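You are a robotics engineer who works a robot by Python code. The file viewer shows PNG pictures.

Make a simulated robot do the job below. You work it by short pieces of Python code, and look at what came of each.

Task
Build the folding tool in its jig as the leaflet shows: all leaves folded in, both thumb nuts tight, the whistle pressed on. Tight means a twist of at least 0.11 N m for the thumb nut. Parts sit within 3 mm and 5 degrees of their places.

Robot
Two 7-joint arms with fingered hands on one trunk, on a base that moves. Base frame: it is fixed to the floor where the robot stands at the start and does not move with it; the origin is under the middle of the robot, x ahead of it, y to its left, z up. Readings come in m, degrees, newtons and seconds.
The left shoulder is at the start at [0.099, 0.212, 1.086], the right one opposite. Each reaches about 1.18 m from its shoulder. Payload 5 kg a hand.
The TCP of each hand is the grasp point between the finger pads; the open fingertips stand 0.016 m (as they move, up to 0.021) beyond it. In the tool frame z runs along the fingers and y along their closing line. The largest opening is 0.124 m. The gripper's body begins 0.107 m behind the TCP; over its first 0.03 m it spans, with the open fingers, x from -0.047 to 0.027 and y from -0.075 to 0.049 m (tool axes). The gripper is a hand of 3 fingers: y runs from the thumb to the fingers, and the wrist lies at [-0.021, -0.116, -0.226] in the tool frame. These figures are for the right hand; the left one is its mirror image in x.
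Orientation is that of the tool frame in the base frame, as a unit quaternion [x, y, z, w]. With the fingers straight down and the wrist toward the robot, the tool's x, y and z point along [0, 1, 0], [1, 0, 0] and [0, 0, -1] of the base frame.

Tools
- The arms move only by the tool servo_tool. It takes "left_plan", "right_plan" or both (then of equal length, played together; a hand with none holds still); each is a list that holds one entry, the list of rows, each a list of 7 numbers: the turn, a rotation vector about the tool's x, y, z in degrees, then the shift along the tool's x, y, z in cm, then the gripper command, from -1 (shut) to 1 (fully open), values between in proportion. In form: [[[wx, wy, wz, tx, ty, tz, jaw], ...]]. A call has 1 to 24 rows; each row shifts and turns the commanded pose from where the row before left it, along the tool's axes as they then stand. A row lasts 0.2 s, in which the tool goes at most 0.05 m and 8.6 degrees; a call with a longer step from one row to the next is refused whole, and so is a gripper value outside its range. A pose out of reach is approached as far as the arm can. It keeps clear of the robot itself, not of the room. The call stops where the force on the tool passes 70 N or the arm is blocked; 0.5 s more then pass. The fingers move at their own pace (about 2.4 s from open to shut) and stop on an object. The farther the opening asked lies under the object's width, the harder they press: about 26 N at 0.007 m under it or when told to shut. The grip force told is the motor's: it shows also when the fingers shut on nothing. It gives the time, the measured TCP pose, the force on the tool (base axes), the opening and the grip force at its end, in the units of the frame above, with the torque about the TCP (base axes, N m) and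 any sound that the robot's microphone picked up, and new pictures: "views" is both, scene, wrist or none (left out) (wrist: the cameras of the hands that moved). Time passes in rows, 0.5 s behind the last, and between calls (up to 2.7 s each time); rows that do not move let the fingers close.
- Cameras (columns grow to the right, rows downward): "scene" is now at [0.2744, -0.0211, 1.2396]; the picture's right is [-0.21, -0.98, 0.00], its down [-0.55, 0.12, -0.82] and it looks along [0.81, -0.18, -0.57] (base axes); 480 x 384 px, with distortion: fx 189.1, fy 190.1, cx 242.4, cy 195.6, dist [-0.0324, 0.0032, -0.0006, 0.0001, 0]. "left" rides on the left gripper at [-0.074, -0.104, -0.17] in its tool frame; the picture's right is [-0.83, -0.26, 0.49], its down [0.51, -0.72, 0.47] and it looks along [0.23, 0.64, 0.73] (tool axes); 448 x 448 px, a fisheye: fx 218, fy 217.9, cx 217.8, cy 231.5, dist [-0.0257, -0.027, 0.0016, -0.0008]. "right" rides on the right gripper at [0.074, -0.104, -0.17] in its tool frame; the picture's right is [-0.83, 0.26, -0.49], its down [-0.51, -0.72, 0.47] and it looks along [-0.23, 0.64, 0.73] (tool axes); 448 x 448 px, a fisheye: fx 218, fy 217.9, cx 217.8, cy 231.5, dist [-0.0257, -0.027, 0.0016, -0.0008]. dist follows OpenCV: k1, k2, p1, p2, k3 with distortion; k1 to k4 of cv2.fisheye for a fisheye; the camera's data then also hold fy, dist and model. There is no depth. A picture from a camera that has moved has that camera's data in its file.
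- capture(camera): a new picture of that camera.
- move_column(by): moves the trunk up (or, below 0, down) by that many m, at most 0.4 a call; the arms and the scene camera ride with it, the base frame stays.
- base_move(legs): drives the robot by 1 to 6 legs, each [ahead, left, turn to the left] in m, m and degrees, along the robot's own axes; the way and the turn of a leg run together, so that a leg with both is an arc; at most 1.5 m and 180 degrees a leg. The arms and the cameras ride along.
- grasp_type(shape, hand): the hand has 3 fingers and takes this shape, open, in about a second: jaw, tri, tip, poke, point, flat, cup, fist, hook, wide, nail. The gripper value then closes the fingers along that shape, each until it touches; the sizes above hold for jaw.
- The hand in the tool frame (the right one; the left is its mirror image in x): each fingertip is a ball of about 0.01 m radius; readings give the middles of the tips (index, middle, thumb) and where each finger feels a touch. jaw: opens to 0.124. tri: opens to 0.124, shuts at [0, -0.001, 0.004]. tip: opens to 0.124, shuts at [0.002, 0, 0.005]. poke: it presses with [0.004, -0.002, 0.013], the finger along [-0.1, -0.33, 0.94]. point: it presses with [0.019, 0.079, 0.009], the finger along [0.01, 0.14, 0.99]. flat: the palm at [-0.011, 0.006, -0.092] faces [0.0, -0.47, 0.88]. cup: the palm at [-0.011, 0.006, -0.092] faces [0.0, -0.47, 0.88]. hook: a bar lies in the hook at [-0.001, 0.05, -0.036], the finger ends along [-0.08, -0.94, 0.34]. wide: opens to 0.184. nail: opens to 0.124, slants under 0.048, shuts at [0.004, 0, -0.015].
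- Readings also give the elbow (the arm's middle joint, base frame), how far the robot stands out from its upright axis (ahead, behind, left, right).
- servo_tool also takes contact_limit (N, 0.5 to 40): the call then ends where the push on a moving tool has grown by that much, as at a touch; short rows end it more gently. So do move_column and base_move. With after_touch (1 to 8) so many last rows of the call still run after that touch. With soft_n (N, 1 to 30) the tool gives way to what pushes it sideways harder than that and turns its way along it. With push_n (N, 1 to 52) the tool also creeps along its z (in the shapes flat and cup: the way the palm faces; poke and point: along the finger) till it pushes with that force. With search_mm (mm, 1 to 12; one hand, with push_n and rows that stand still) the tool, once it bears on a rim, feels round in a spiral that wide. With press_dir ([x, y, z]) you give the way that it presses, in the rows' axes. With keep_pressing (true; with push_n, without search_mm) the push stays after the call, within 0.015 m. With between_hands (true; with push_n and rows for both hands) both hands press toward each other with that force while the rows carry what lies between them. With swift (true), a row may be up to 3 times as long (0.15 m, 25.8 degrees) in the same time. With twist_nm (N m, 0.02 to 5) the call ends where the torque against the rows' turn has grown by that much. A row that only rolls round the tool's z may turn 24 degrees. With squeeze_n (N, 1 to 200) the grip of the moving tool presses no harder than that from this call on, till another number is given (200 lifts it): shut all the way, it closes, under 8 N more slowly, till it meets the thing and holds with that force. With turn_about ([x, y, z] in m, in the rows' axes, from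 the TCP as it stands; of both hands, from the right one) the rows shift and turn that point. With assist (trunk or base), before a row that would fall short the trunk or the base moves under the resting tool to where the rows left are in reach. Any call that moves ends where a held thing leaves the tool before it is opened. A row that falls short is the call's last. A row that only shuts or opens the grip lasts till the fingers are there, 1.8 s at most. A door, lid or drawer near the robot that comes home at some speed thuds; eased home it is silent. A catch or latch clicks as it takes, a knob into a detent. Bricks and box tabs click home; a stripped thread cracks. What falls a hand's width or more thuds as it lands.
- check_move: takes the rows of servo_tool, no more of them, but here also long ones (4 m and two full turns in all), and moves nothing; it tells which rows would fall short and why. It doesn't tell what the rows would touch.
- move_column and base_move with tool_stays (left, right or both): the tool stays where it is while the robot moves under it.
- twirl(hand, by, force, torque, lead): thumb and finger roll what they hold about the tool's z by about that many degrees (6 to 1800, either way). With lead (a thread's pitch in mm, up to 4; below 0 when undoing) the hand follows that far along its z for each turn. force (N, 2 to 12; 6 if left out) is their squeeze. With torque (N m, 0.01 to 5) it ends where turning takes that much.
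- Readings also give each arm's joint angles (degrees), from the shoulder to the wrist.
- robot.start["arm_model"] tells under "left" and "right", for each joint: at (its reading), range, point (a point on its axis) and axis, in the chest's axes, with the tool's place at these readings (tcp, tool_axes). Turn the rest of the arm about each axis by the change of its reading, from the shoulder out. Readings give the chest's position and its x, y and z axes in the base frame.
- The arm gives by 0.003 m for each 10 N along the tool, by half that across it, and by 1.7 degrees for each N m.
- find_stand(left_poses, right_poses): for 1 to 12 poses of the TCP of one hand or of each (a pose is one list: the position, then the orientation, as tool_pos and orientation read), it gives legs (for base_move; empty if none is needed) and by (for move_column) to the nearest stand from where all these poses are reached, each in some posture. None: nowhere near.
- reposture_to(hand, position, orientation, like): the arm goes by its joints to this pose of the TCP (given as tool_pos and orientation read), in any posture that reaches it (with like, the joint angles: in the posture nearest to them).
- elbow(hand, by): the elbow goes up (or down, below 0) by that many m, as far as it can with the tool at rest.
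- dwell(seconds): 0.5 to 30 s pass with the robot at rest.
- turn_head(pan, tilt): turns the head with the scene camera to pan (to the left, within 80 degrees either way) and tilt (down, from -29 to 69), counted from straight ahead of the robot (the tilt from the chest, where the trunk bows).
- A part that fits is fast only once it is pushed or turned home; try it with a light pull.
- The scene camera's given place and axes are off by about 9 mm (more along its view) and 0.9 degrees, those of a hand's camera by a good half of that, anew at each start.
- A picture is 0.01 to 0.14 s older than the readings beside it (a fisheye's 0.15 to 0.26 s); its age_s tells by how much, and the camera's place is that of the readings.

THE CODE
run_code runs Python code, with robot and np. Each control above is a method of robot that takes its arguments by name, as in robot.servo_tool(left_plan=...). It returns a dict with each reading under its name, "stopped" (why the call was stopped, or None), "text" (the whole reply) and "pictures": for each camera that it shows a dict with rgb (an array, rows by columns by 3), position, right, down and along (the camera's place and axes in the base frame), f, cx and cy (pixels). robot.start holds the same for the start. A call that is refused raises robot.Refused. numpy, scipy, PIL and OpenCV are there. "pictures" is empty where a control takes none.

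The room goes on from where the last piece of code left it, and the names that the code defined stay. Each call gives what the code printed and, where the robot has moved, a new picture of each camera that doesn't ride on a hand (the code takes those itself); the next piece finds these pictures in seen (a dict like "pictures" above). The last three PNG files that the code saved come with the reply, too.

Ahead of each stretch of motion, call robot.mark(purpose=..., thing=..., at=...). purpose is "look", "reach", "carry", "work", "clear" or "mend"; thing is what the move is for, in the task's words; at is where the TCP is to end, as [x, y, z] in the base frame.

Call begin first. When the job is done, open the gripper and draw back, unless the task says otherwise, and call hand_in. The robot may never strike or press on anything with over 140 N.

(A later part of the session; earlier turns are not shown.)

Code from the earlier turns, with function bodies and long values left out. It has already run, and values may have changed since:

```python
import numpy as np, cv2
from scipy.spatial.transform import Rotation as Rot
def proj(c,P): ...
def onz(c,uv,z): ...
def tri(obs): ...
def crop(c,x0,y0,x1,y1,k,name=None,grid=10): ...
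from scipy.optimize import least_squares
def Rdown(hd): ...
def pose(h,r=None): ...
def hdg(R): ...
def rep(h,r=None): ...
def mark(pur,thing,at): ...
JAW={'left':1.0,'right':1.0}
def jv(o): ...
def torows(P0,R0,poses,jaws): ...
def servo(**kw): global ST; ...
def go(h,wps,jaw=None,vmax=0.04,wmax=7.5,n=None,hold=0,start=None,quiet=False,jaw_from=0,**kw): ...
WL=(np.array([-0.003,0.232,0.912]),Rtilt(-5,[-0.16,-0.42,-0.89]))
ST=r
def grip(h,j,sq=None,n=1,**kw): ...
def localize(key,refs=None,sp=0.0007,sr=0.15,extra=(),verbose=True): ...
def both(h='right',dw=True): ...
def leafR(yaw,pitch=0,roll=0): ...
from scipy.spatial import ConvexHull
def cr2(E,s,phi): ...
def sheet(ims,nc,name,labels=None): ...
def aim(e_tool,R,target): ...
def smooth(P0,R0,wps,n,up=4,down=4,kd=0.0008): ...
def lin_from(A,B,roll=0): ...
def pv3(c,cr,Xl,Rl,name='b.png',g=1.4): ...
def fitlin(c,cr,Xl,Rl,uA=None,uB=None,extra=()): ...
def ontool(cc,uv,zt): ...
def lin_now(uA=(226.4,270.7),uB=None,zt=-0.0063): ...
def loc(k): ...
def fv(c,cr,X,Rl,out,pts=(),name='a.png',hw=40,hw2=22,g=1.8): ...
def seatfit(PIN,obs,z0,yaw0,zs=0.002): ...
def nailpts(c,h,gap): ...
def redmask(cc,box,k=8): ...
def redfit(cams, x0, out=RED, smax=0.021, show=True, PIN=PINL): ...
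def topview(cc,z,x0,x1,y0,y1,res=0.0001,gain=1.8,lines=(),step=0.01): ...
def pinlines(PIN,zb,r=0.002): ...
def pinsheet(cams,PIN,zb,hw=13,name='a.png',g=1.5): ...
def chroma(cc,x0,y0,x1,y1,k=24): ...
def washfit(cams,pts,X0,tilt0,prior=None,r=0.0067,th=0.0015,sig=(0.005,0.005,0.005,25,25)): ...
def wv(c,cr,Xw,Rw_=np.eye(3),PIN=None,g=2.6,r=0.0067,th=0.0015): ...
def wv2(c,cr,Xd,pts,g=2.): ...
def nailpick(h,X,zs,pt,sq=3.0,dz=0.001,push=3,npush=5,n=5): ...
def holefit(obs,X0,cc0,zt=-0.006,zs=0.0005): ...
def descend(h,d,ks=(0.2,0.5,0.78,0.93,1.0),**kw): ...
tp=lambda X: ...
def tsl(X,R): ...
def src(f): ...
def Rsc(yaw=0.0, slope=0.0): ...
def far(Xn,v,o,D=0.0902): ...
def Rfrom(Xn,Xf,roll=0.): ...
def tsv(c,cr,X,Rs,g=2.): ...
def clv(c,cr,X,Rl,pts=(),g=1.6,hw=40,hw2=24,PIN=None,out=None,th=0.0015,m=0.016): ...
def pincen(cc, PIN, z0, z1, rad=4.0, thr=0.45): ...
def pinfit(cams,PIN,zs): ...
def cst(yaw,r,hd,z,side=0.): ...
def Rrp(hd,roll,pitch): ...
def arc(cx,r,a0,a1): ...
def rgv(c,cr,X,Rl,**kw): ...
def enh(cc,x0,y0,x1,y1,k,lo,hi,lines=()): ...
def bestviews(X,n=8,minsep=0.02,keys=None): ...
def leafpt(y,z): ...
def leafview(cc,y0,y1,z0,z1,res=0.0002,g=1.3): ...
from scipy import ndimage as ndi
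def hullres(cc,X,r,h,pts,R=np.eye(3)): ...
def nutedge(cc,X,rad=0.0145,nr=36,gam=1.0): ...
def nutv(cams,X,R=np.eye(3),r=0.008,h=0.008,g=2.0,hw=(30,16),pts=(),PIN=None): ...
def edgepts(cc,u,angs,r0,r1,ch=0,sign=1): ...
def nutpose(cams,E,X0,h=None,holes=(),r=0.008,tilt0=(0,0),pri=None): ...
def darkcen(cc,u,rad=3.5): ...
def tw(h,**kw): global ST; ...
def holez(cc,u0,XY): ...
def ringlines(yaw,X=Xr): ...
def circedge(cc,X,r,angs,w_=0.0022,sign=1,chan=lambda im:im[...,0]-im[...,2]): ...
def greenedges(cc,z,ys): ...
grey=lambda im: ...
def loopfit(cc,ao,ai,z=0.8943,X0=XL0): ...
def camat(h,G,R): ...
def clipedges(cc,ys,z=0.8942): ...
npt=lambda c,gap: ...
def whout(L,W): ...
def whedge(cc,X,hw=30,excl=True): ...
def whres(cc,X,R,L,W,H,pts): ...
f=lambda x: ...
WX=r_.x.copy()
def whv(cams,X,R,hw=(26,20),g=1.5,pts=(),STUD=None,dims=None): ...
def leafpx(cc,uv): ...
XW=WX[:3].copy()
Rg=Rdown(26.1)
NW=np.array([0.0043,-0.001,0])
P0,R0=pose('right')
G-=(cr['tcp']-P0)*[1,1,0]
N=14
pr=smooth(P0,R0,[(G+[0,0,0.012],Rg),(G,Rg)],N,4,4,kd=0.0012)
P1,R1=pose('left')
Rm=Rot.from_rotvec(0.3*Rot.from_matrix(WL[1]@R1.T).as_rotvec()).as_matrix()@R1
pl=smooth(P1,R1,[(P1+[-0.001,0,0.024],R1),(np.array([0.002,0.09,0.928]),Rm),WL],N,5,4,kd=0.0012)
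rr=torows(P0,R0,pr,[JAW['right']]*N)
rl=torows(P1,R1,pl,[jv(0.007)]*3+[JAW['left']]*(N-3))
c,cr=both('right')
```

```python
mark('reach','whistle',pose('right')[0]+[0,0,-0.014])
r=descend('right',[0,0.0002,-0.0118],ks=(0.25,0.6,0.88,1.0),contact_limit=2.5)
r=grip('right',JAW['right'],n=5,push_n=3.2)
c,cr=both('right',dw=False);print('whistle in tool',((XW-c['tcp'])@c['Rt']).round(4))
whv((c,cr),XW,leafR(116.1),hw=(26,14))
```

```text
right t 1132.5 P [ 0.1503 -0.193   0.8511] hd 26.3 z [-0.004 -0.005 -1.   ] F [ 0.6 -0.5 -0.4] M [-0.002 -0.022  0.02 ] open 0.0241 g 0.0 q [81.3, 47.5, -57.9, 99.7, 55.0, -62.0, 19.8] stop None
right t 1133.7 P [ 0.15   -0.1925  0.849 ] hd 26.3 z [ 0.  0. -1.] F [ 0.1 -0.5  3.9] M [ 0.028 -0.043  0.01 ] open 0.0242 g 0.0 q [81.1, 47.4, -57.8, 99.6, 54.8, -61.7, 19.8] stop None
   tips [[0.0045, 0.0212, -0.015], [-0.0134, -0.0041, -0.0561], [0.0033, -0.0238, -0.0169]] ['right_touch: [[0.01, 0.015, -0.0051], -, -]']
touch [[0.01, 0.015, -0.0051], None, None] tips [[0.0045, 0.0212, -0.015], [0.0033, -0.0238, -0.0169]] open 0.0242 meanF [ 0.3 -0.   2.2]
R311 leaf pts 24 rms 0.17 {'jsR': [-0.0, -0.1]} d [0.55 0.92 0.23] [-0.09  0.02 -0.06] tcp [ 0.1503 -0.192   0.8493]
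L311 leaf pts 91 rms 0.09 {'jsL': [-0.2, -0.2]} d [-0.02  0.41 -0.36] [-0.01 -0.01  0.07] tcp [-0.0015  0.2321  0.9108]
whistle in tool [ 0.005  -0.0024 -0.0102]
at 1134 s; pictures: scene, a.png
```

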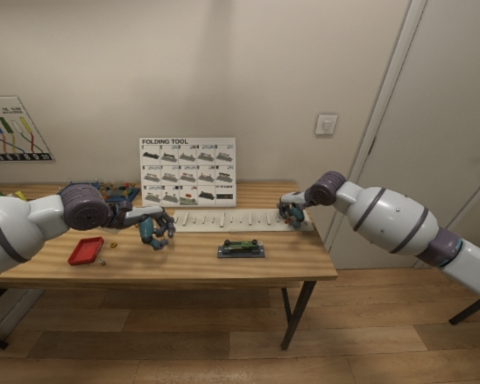

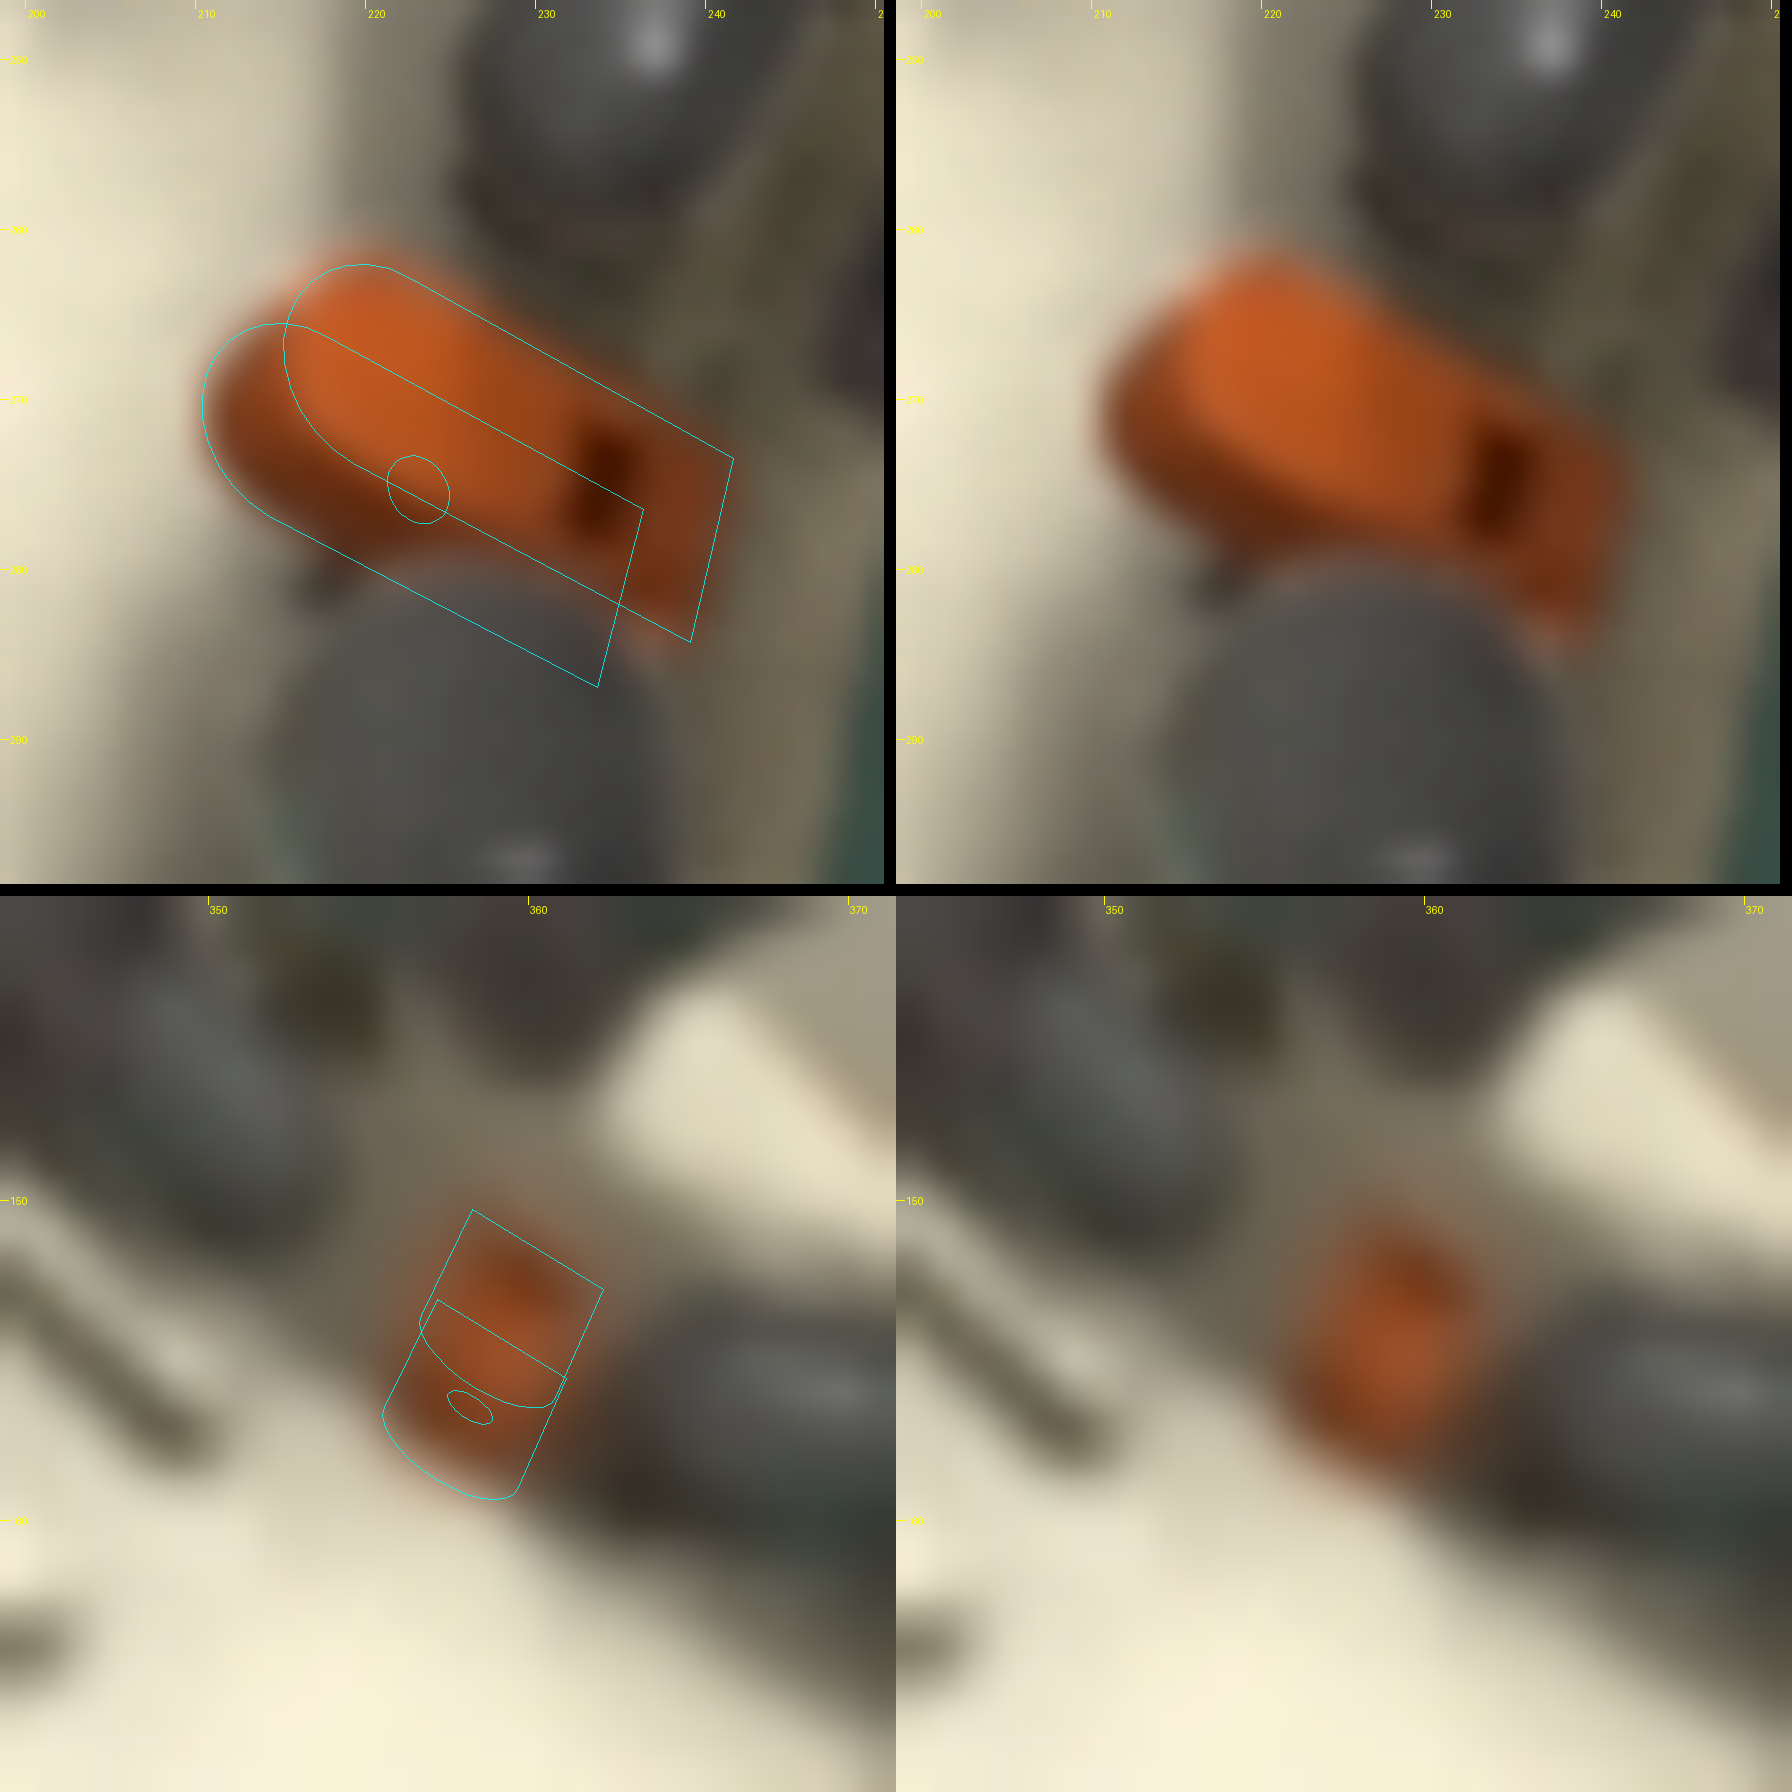

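```python
r=grip('right',-1,5,n=3,push_n=3)
P0,R0=pose('right')
mark('carry','whistle',P0+[0,0,0.018])
r=go('right',[(P0+[0,0,0.018],R0)],n=4)
c,cr=both('right')
WH=np.array([0.0048,-0.0015,-0.0102]);RWH=Rdown(26.1).T@leafR(116.1)
whv((c,cr),c['tcp']+c['Rt']@WH,c['Rt']@RWH,hw=(26,14))
```

```text
right t 1135.4 P [ 0.1496 -0.1921  0.8488] hd 26.3 z [-0.001 -0.002 -1.   ] F [0.8 0.6 2.3] M [ 0.011 -0.028  0.   ] open 0.0085 g 5.1 q [81.1, 47.4, -57.8, 99.6, 54.8, -61.8, 19.8] stop None
   tips [[0.0061, 0.0114, -0.0149], [-0.0125, -0.0049, -0.0634], [0.0032, -0.0164, -0.0176]] ['right_touch: [[0.0074, 0.006, -0.0114], -, [0.004, -0.007, -0.0155]]']
right t 1136.6 P [ 0.1503 -0.1911  0.8677] hd 26.3 z [-0.001 -0.004 -1.   ] F [0.  0.  0.1] M [-0.006 -0.013  0.01 ] open 0.0079 g 5.6 q [82.1, 47.5, -57.2, 100.3, 55.6, -63.4, 19.9] stop None
   err mm [0.7 1.  0.9] deg [-0.11  0.04 -0.  ] rows 4
touch [[0.0047, 0.0047, -0.0154], None, [0.0037, -0.0069, -0.016]] tips [[0.0057, 0.0129, -0.0151], [0.0032, -0.0164, -0.0176]] open 0.0079 meanF [ 0.2  0.1 -0. ]
R312 leaf pts 27 rms 0.15 {'jsR': [-0.0, -0.1]} d [-0.01  0.55 -0.3 ] [-0.03  0.09 -0.04] tcp [ 0.1502 -0.1915  0.867 ]
L312 leaf pts 91 rms 0.09 {'jsL': [-0.2, -0.2]} d [-0.16  0.45 -0.39] [-0.01 -0.01  0.06] tcp [-0.0013  0.2321  0.9108]
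at 1137 s; pictures: scene, a.png
```

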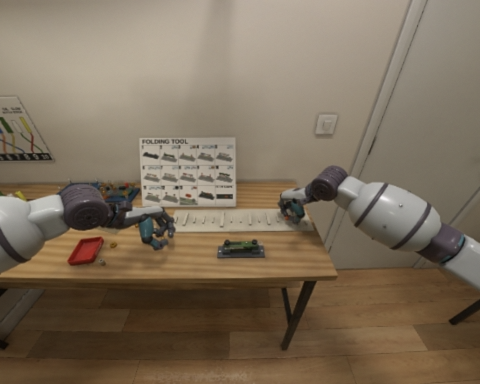

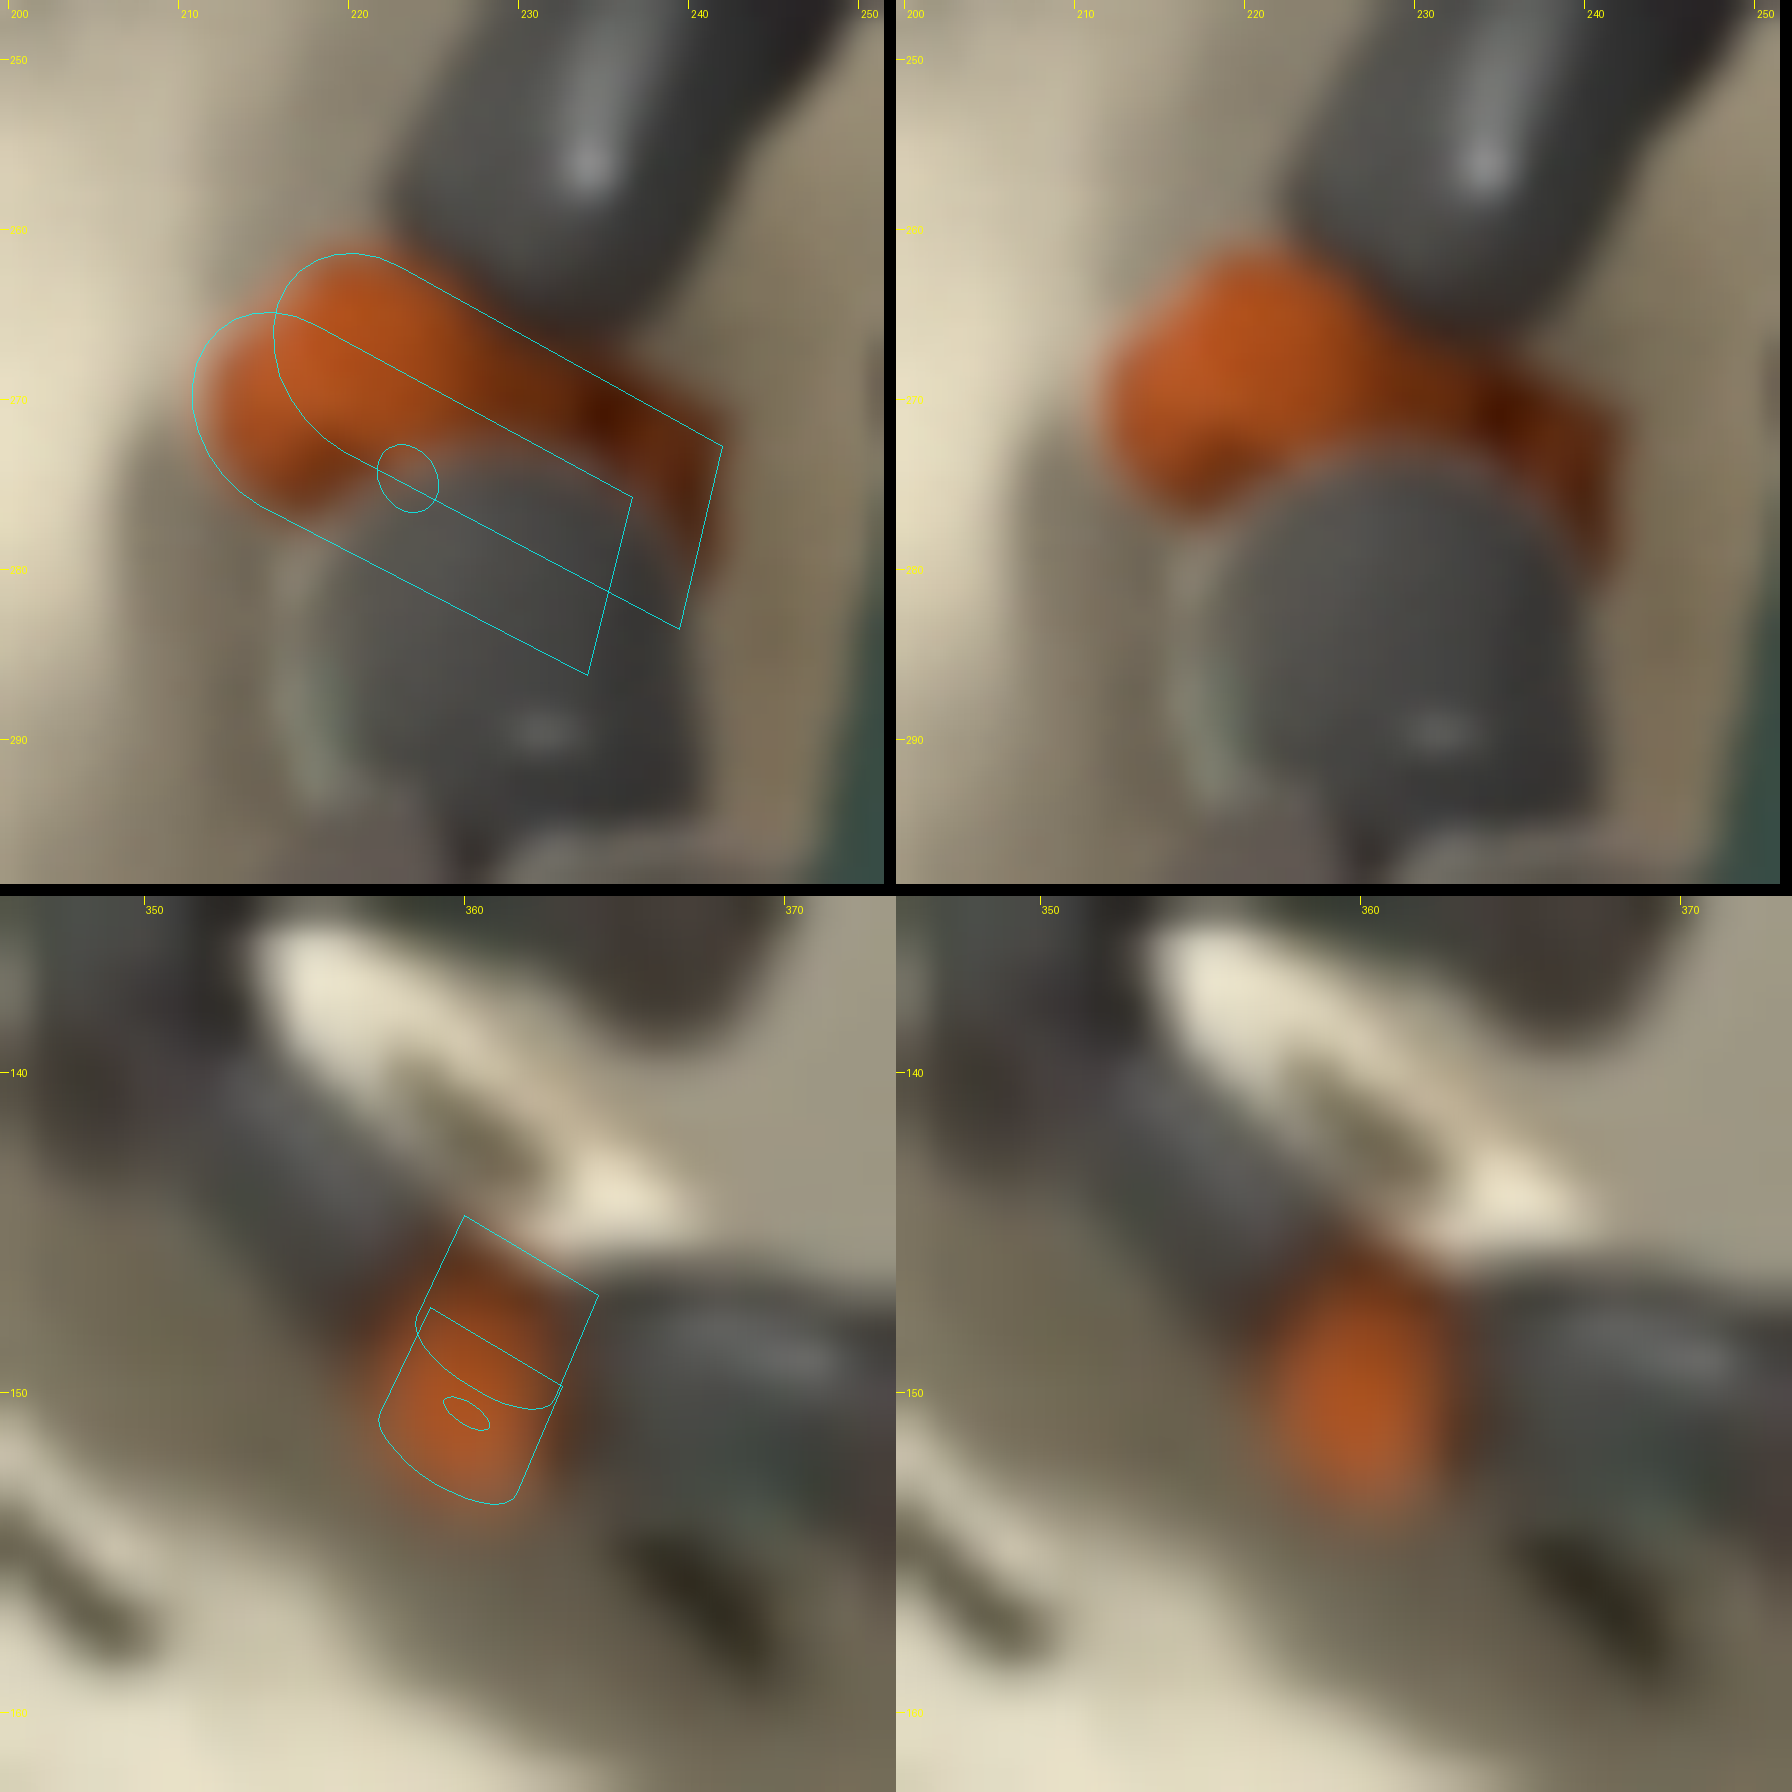

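```python
WD=(0.028,0.012,0.0098);WH=np.array([0.0045,-0.0011,-0.0108])
STUD=np.array([0.005,-0.0175,0.898])
Rg=Rdown(180);G=STUD-Rg@WH;G[2]=0.903
P0,R0=pose('right')
wps=[(np.array([0.135,-0.172,0.895]),Rdown(48)),(np.array([0.085,-0.105,0.925]),Rdown(105)),(np.array([0.03,-0.035,0.925]),Rdown(160)),(G,Rg)]
poses=smooth(P0,R0,wps,24,2,3,kd=0.003)
rows=torows(P0,R0,poses,[-1]*24);print(np.max([np.linalg.norm(r_[:3]) for r_ in rows]));print(np.round([np.r_[p[0],hdg(p[1])/1000] for p in poses],3))
print(robot.check_move(right_plan=[rows])['text'])
```

```text
7.452117054086595
[[ 0.149 -0.189  0.871  0.029]
 [ 0.146 -0.185  0.878  0.034]
 [ 0.141 -0.179  0.887  0.04 ]
 [ 0.135 -0.172  0.895  0.048]
 [ 0.129 -0.165  0.901  0.055]
 [ 0.123 -0.157  0.906  0.063]
 [ 0.117 -0.148  0.911  0.07 ]
 [ 0.111 -0.14   0.916  0.077]
 [ 0.104 -0.131  0.92   0.084]
 [ 0.097 -0.122  0.923  0.092]
 [ 0.091 -0.113  0.924  0.099]
 [ 0.084 -0.103  0.925  0.106]
 [ 0.077 -0.094  0.925  0.113]
 [ 0.07  -0.085  0.925  0.121]
 [ 0.063 -0.075  0.925  0.128]
 [ 0.056 -0.066  0.925  0.135]
 [ 0.049 -0.057  0.925  0.142]
 [ 0.042 -0.048  0.925  0.15 ]
 [ 0.034 -0.039  0.925  0.157]
 [ 0.025 -0.03   0.924  0.164]
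 [ 0.017 -0.023  0.917  0.171]
 [ 0.01  -0.018  0.91   0.175]
 [ 0.006 -0.015  0.905  0.178]
 [ 0.004 -0.013  0.903  0.18 ]]
every row is in reach
right fingertips at the last pose, as now bent (base frame): [[0.614, 0.005, 0.918], [0.637, 0.016, 0.971], [0.642, -0.003, 0.92]]
at 1137 s; pictures: scene
```

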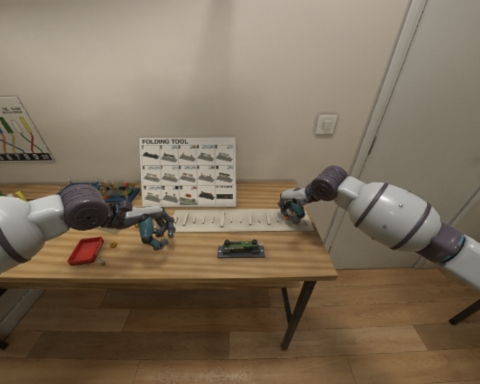

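```python
mark('carry','whistle',G)
r=servo(right_plan=[rows]);rep('right')
c,cr=both('right')
XH=c['tcp']+c['Rt']@WH;print(XH)
whv((c,cr),XH,c['Rt']@RWH,hw=(28,16),STUD=STUD,g=1.8)
```

```text
right t 1142.2 P [ 0.0037 -0.0122  0.9031] hd 179.6 z [ 0.001  0.004 -1.   ] F [-0.9 -0.2 -1. ] M [0.019 0.007 0.   ] open 0.006 g 5.2 q [107.7, 22.7, -87.2, 83.8, 114.0, -104.9, -114.8] stop None
touch [[0.0047, 0.0038, -0.0127], None, [0.0046, -0.008, -0.0141]] tips [[0.0066, 0.0122, -0.014], [0.0033, -0.0158, -0.0157]] open 0.006 meanF [ 0.1 -0.4  0.2]
R313 leaf pts 0 rms None {'jsR': [-0.1, 0.0]} d [ 0.65 -0.8  -0.37] [-0.01 -0.02  0.03] tcp [ 0.0049 -0.0135  0.9027]
L313 leaf pts 91 rms 0.09 {'jsL': [-0.2, -0.1]} d [-0.12  0.34 -0.38] [-0.01  0.01  0.05] tcp [-0.0014  0.232   0.9108]
[ 0.006  -0.018   0.9135]
at 1143 s; pictures: scene, a.png
```

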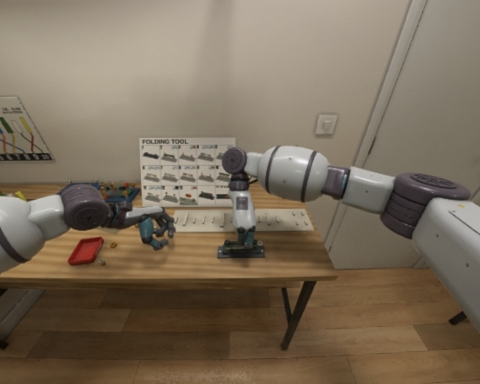

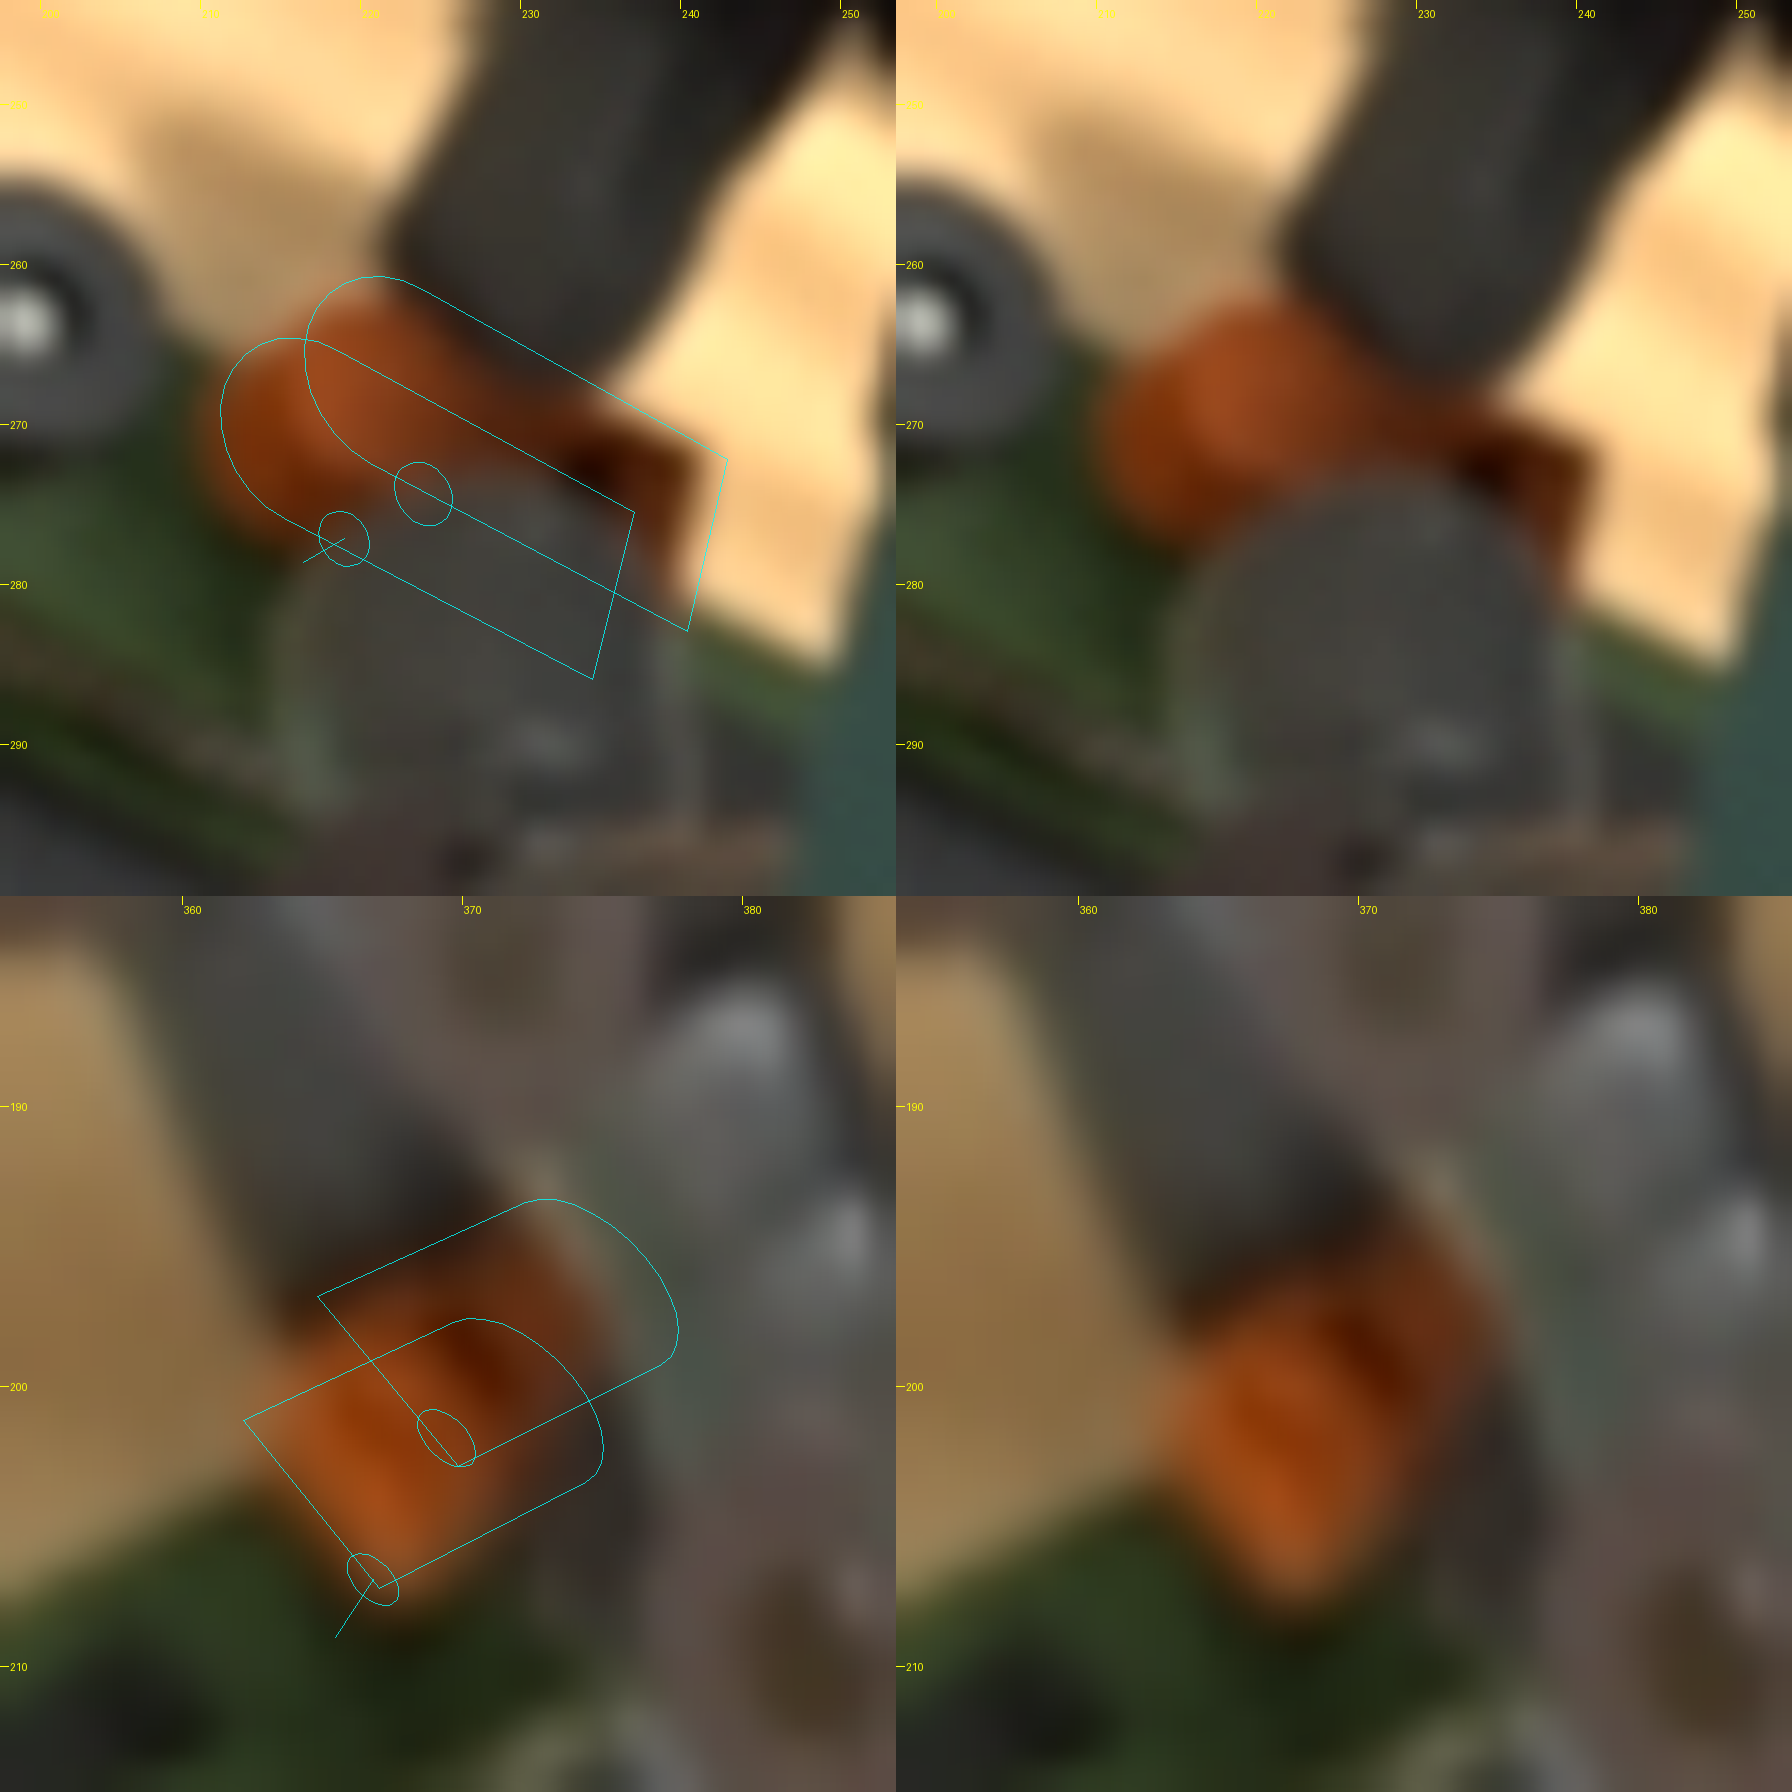

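```python
def orangeness(cc):
    I=cc['rgb'].astype(float);return (I[...,0]-I[...,1])/(I[...,0]+I[...,1]+10)
def snapedge(cc,pts,X,R,rng=2.0,S=None):
    # refine clicked points along the outward normal of the model's silhouette
    o=whout(*WD[:2]);Hh=ConvexHull(proj(cc,X+np.r_[o+[0,0,WD[2]/2],o-[0,0,WD[2]/2]]@R.T)).equations;out=[];I=cc['rgb'].astype(float)
    for p in np.array(pts,float):
        n=Hh[np.argmax(Hh[:,:2]@p+Hh[:,2]),:2];t=np.linspace(-rng,rng,61);q=p+np.outer(t,n)
        v=np.stack([ndi.map_coordinates(I[...,k],[q[:,1],q[:,0]],order=3) for k in range(3)],1);g=np.linalg.norm(np.gradient(v,axis=0),axis=1);out.append(q[np.argmax(g)])
    return np.array(out)
def whpose(cams,E,X0,R0,slots=(),touch=None,sig=(12,12,12)):
    def f(x):
        R=Rot.from_rotvec(np.radians(x[3:6])).as_matrix()@R0
        o=[whres(cc,x[:3],R,*WD,e)/0.35 for cc,e in zip(cams,E) if len(e)]
        for i,m,uv,sg in slots: o.append((proj(cams[i],x[:3]+R@np.array(m))-uv)/sg)
        if touch is not None:
            for tp in touch:
                q=R.T@(cams[0]['tcp']+cams[0]['Rt']@np.array(tp)-x[:3]);o.append([(abs(q[1])-WD[1]/2)/0.0008,(q[2]-WD[2]/2)/0.0008])
        o.append(x[3:6]/np.array(sig));return np.concatenate(o)
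    r_=least_squares(f,np.r_[X0,0,0,0],x_scale=[1e-3]*3+[3]*3,loss='soft_l1');k=np.array([1e3]*3+[1]*3);sd=np.sqrt(np.diag(np.linalg.inv(r_.jac.T@r_.jac)))
    x=r_.x;R=Rot.from_rotvec(np.radians(x[3:6])).as_matrix()@R0
    print('wh',(x[:3]*1e3).round(1),'ypr',Rot.from_matrix(R).as_euler('ZYX',degrees=True).round(1),'sd',(sd*k).round(1),'rms',np.sqrt(np.mean(r_.fun**2)).round(2),'tool',((x[:3]-cams[0]['tcp'])@cams[0]['Rt']*1000).round(1),'socket',((x[:3]-R[:,2]*WD[2]/2)*1e3).round(1));return x[:3],R
X0=XH-[0,0,0.002];R0w=c['Rt']@RWH
eR=snapedge(c,[(219,261.9),(217,262.7),(215,264.2),(213,265.6),(210.5,268.5),(209.8,271),(210.3,273.5),(212,276),(214,277.5),(236,269.3),(238,270.2),(240,271.2),(241.2,274),(240.6,276.5),(240,279)],X0,R0w,1.5)
eL=snapedge(cr,[(362.7,200),(363.5,204.3),(364.5,205.8),(365.7,207.5),(369.3,207.5)],X0,R0w,1.2)
print(eR.round(1).tolist(),eL.round(1).tolist())
Xw,Rw=whpose((c,cr),(eR,eL),X0,R0w,touch=[ST['right_touch'][0],ST['right_touch'][2]])
print('right pin',onz(c,(199.0,263.6),0.9025))
whv((c,cr),Xw,Rw,hw=(28,16),STUD=STUD,g=1.8)
```

```text
[[219.2, 262.6], [217.3, 263.2], [215.4, 264.7], [213.1, 265.8], [209.9, 268.4], [210.3, 271.0], [210.4, 273.5], [212.2, 275.8], [214.1, 277.3], [235.9, 269.4], [238.0, 270.1], [240.0, 271.1], [241.1, 274.0], [240.6, 276.5], [240.2, 279.0]] [[363.7, 200.6], [363.9, 203.9], [365.1, 205.3], [366.5, 206.9], [369.1, 207.1]]
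wh [  6.6 -18.5 912.3] ypr [-84.2  -1.3  -3.6] sd [0.2 0.2 0.4 2.2 2.9 1.2] rms 0.74 tool [ 5.  -1.7 -9.6] socket [  6.3 -18.7 907.4]
right pin [ 0.0048 -0.0429  0.9025]
at 1143 s; pictures: a.png
```

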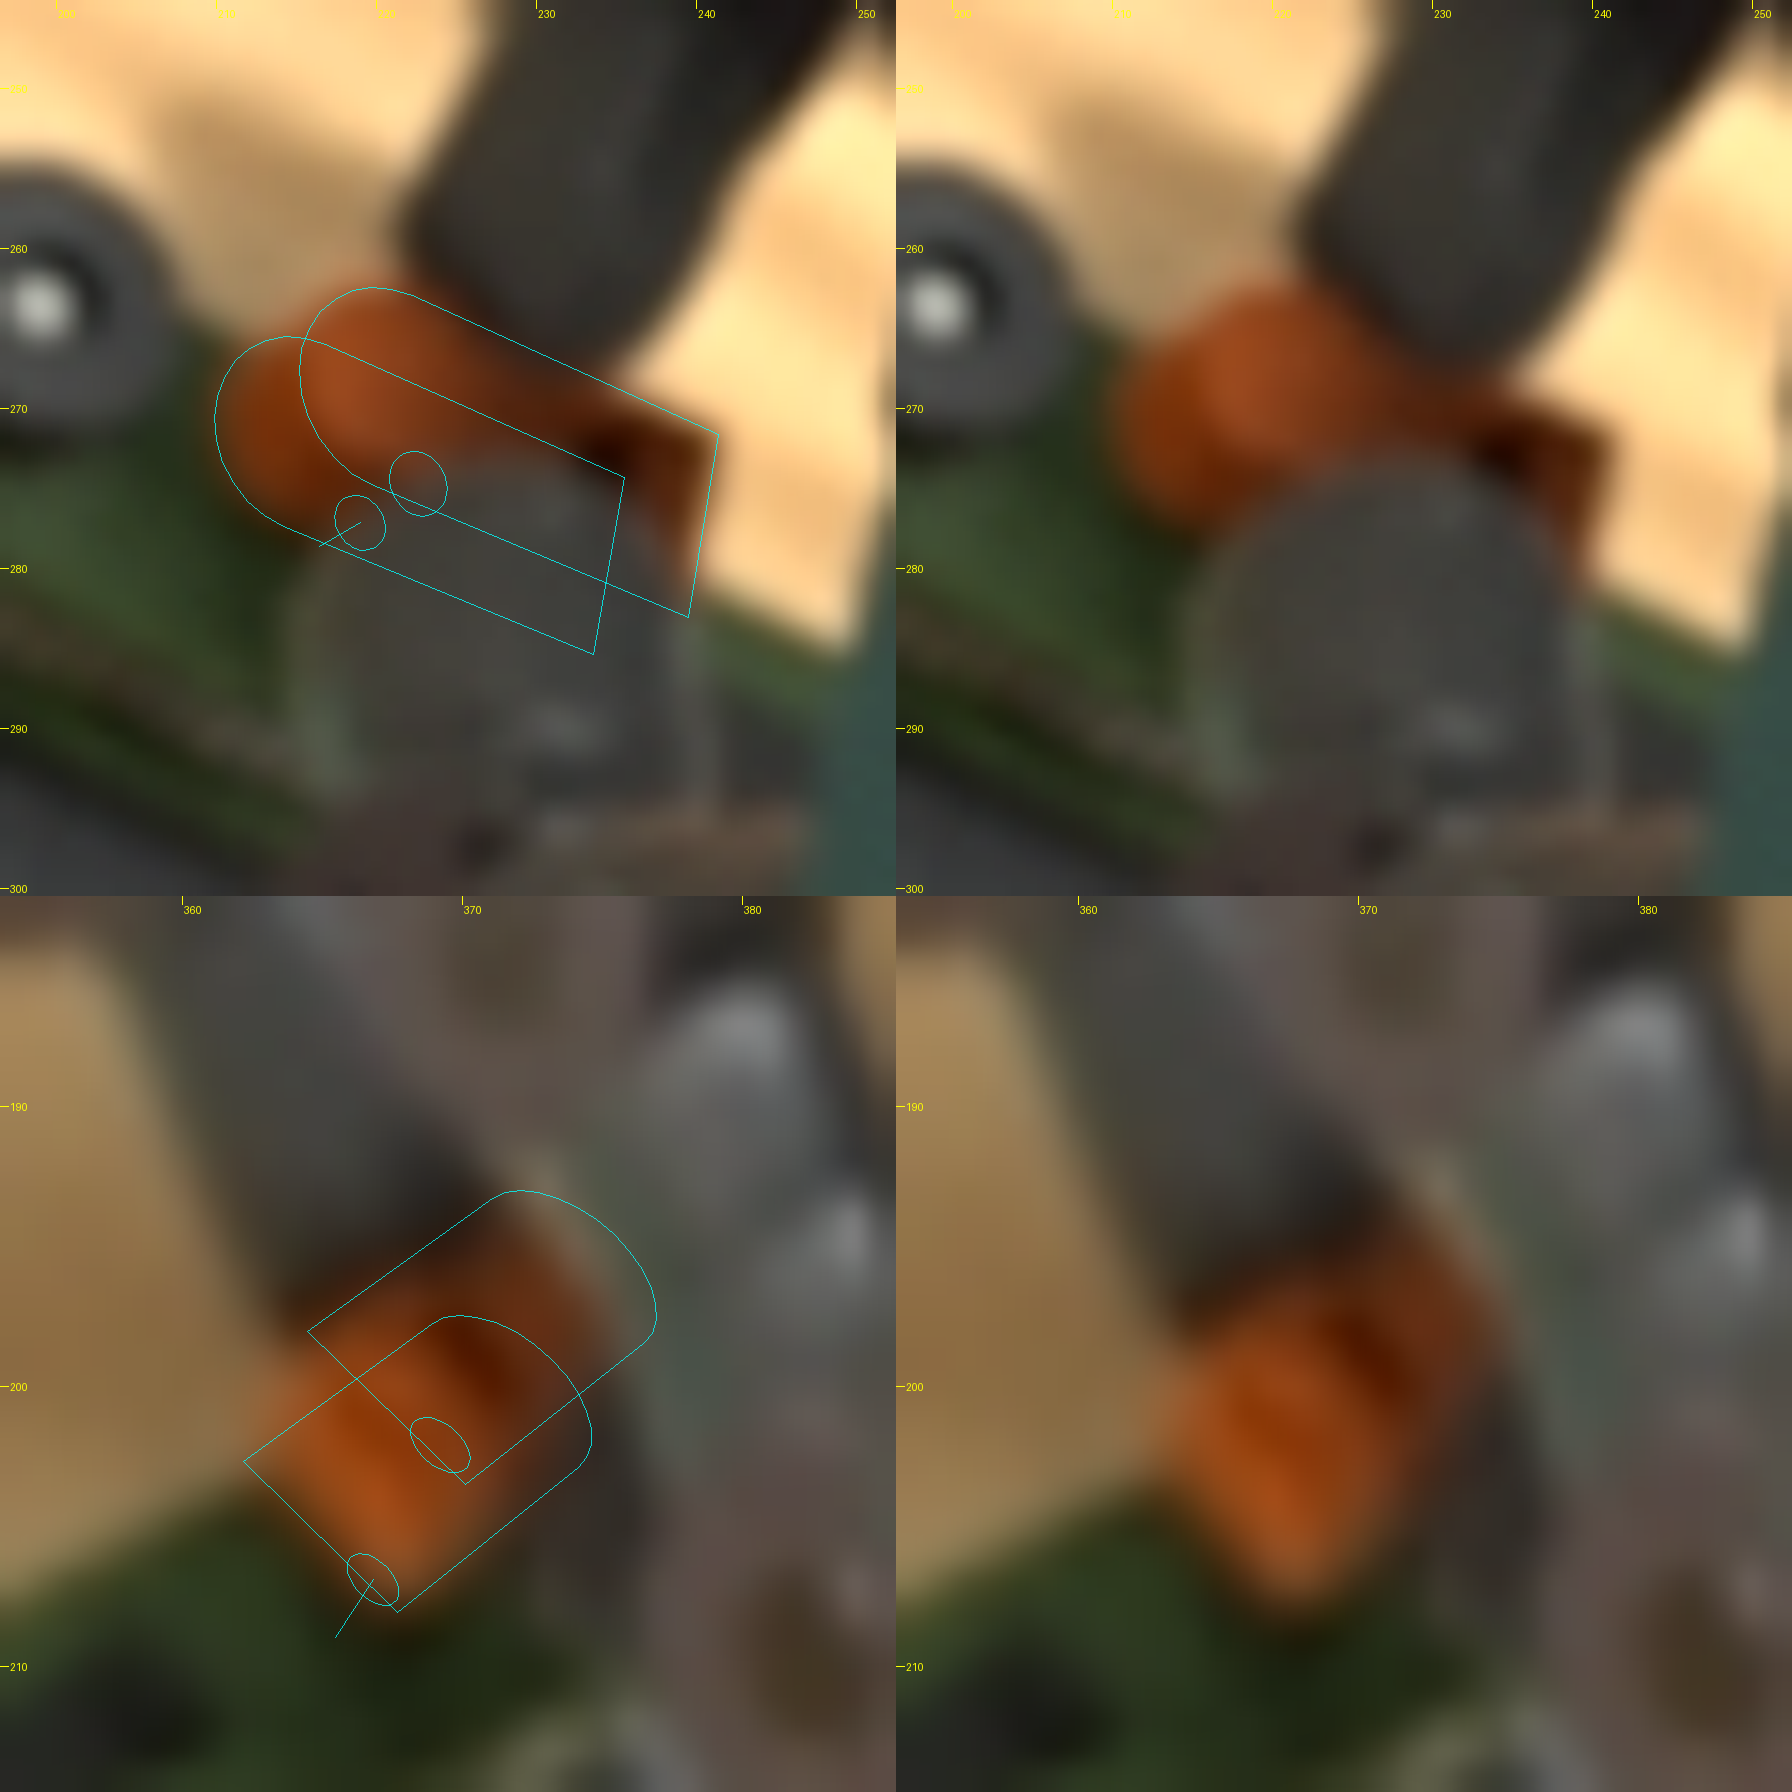

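```python
def brightcen(cc,X,rad=2.6):
    u=proj(cc,X);im=cc['rgb'].astype(float)[...,2];U,V=np.meshgrid(np.arange(int(u[0])-6,int(u[0])+8),np.arange(int(u[1])-6,int(u[1])+8))
    for _ in range(4):
        ok=np.hypot(U-u[0],V-u[1])<rad;B=im[V,U];W=np.clip(B-0.5*(B[ok].max()+B[ok].min()),0,None)*ok;u=np.array([(W*U).sum(),(W*V).sum()])/W.sum()
    return u
obsS=[];obsP=[]
for k in ('R294','R295','R296','L306','R306','L307','L308','L309','R309','R310'):
    cc=localize(k,verbose=False);us=brightcen(cc,[0.0048,-0.0175,0.898]);up=brightcen(cc,[0.005,-0.044,0.9025]);obsS.append((cc,us));obsP.append((cc,up))
Xs,rs=tri(obsS);Xp,rp=tri(obsP);print(Xs,Xp,Xs-Xp)
for (cc,us),(_,up) in zip(obsS,obsP): a=onz(cc,us,Xs[2]);b=onz(cc,up,Xp[2]);print(a.round(4),b.round(4),(a-b).round(4))
up=brightcen(c,[0.0048,-0.043,0.9025],3.2);print('now',up,onz(c,up,Xp[2]))
print('left cam',proj(cr,Xp),proj(cr,[0.0049,0.0458,0.9025]))
sheet([topview(c,0.893,-0.03,0.04,-0.09,0.08,0.0001,1.7,step=0.005),crop(c,0,0,448,448,2,grid=50)],1,'b.png')
```

```text
[ 0.0047 -0.0168  0.8988] [ 0.0049 -0.0442  0.9025] [-0.0002  0.0274 -0.0037]
[ 0.005  -0.0163  0.8988] [ 0.005  -0.0442  0.9025] [-0.      0.0279 -0.0037]
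[ 0.0048 -0.0167  0.8988] [ 0.0047 -0.044   0.9025] [ 0.0001  0.0273 -0.0037]
[ 0.0046 -0.0162  0.8988] [ 0.0052 -0.0437  0.9025] [-0.0006  0.0275 -0.0037]
[ 0.0045 -0.0175  0.8988] [ 0.0044 -0.0446  0.9025] [ 0.0001  0.0271 -0.0037]
[ 0.0042 -0.0165  0.8988] [ 0.0041 -0.0442  0.9025] [ 0.0001  0.0277 -0.0037]
[ 0.0041 -0.0174  0.8988] [ 0.0045 -0.0447  0.9025] [-0.0003  0.0272 -0.0037]
[ 0.004  -0.0176  0.8988] [ 0.0043 -0.0447  0.9025] [-0.0003  0.0271 -0.0037]
[ 0.0052 -0.0169  0.8988] [ 0.0053 -0.0443  0.9025] [-0.0001  0.0274 -0.0037]
[ 0.0051 -0.0162  0.8988] [ 0.0055 -0.0439  0.9025] [-0.0004  0.0277 -0.0037]
[ 0.0052 -0.0161  0.8988] [ 0.0054 -0.0434  0.9025] [-0.0002  0.0274 -0.0037]
now [198.9686 263.7126] [ 0.005  -0.0429  0.9025]
left cam [376.3836 200.698 ] [343.162  217.6677]
at 1143 s; pictures: b.png
```

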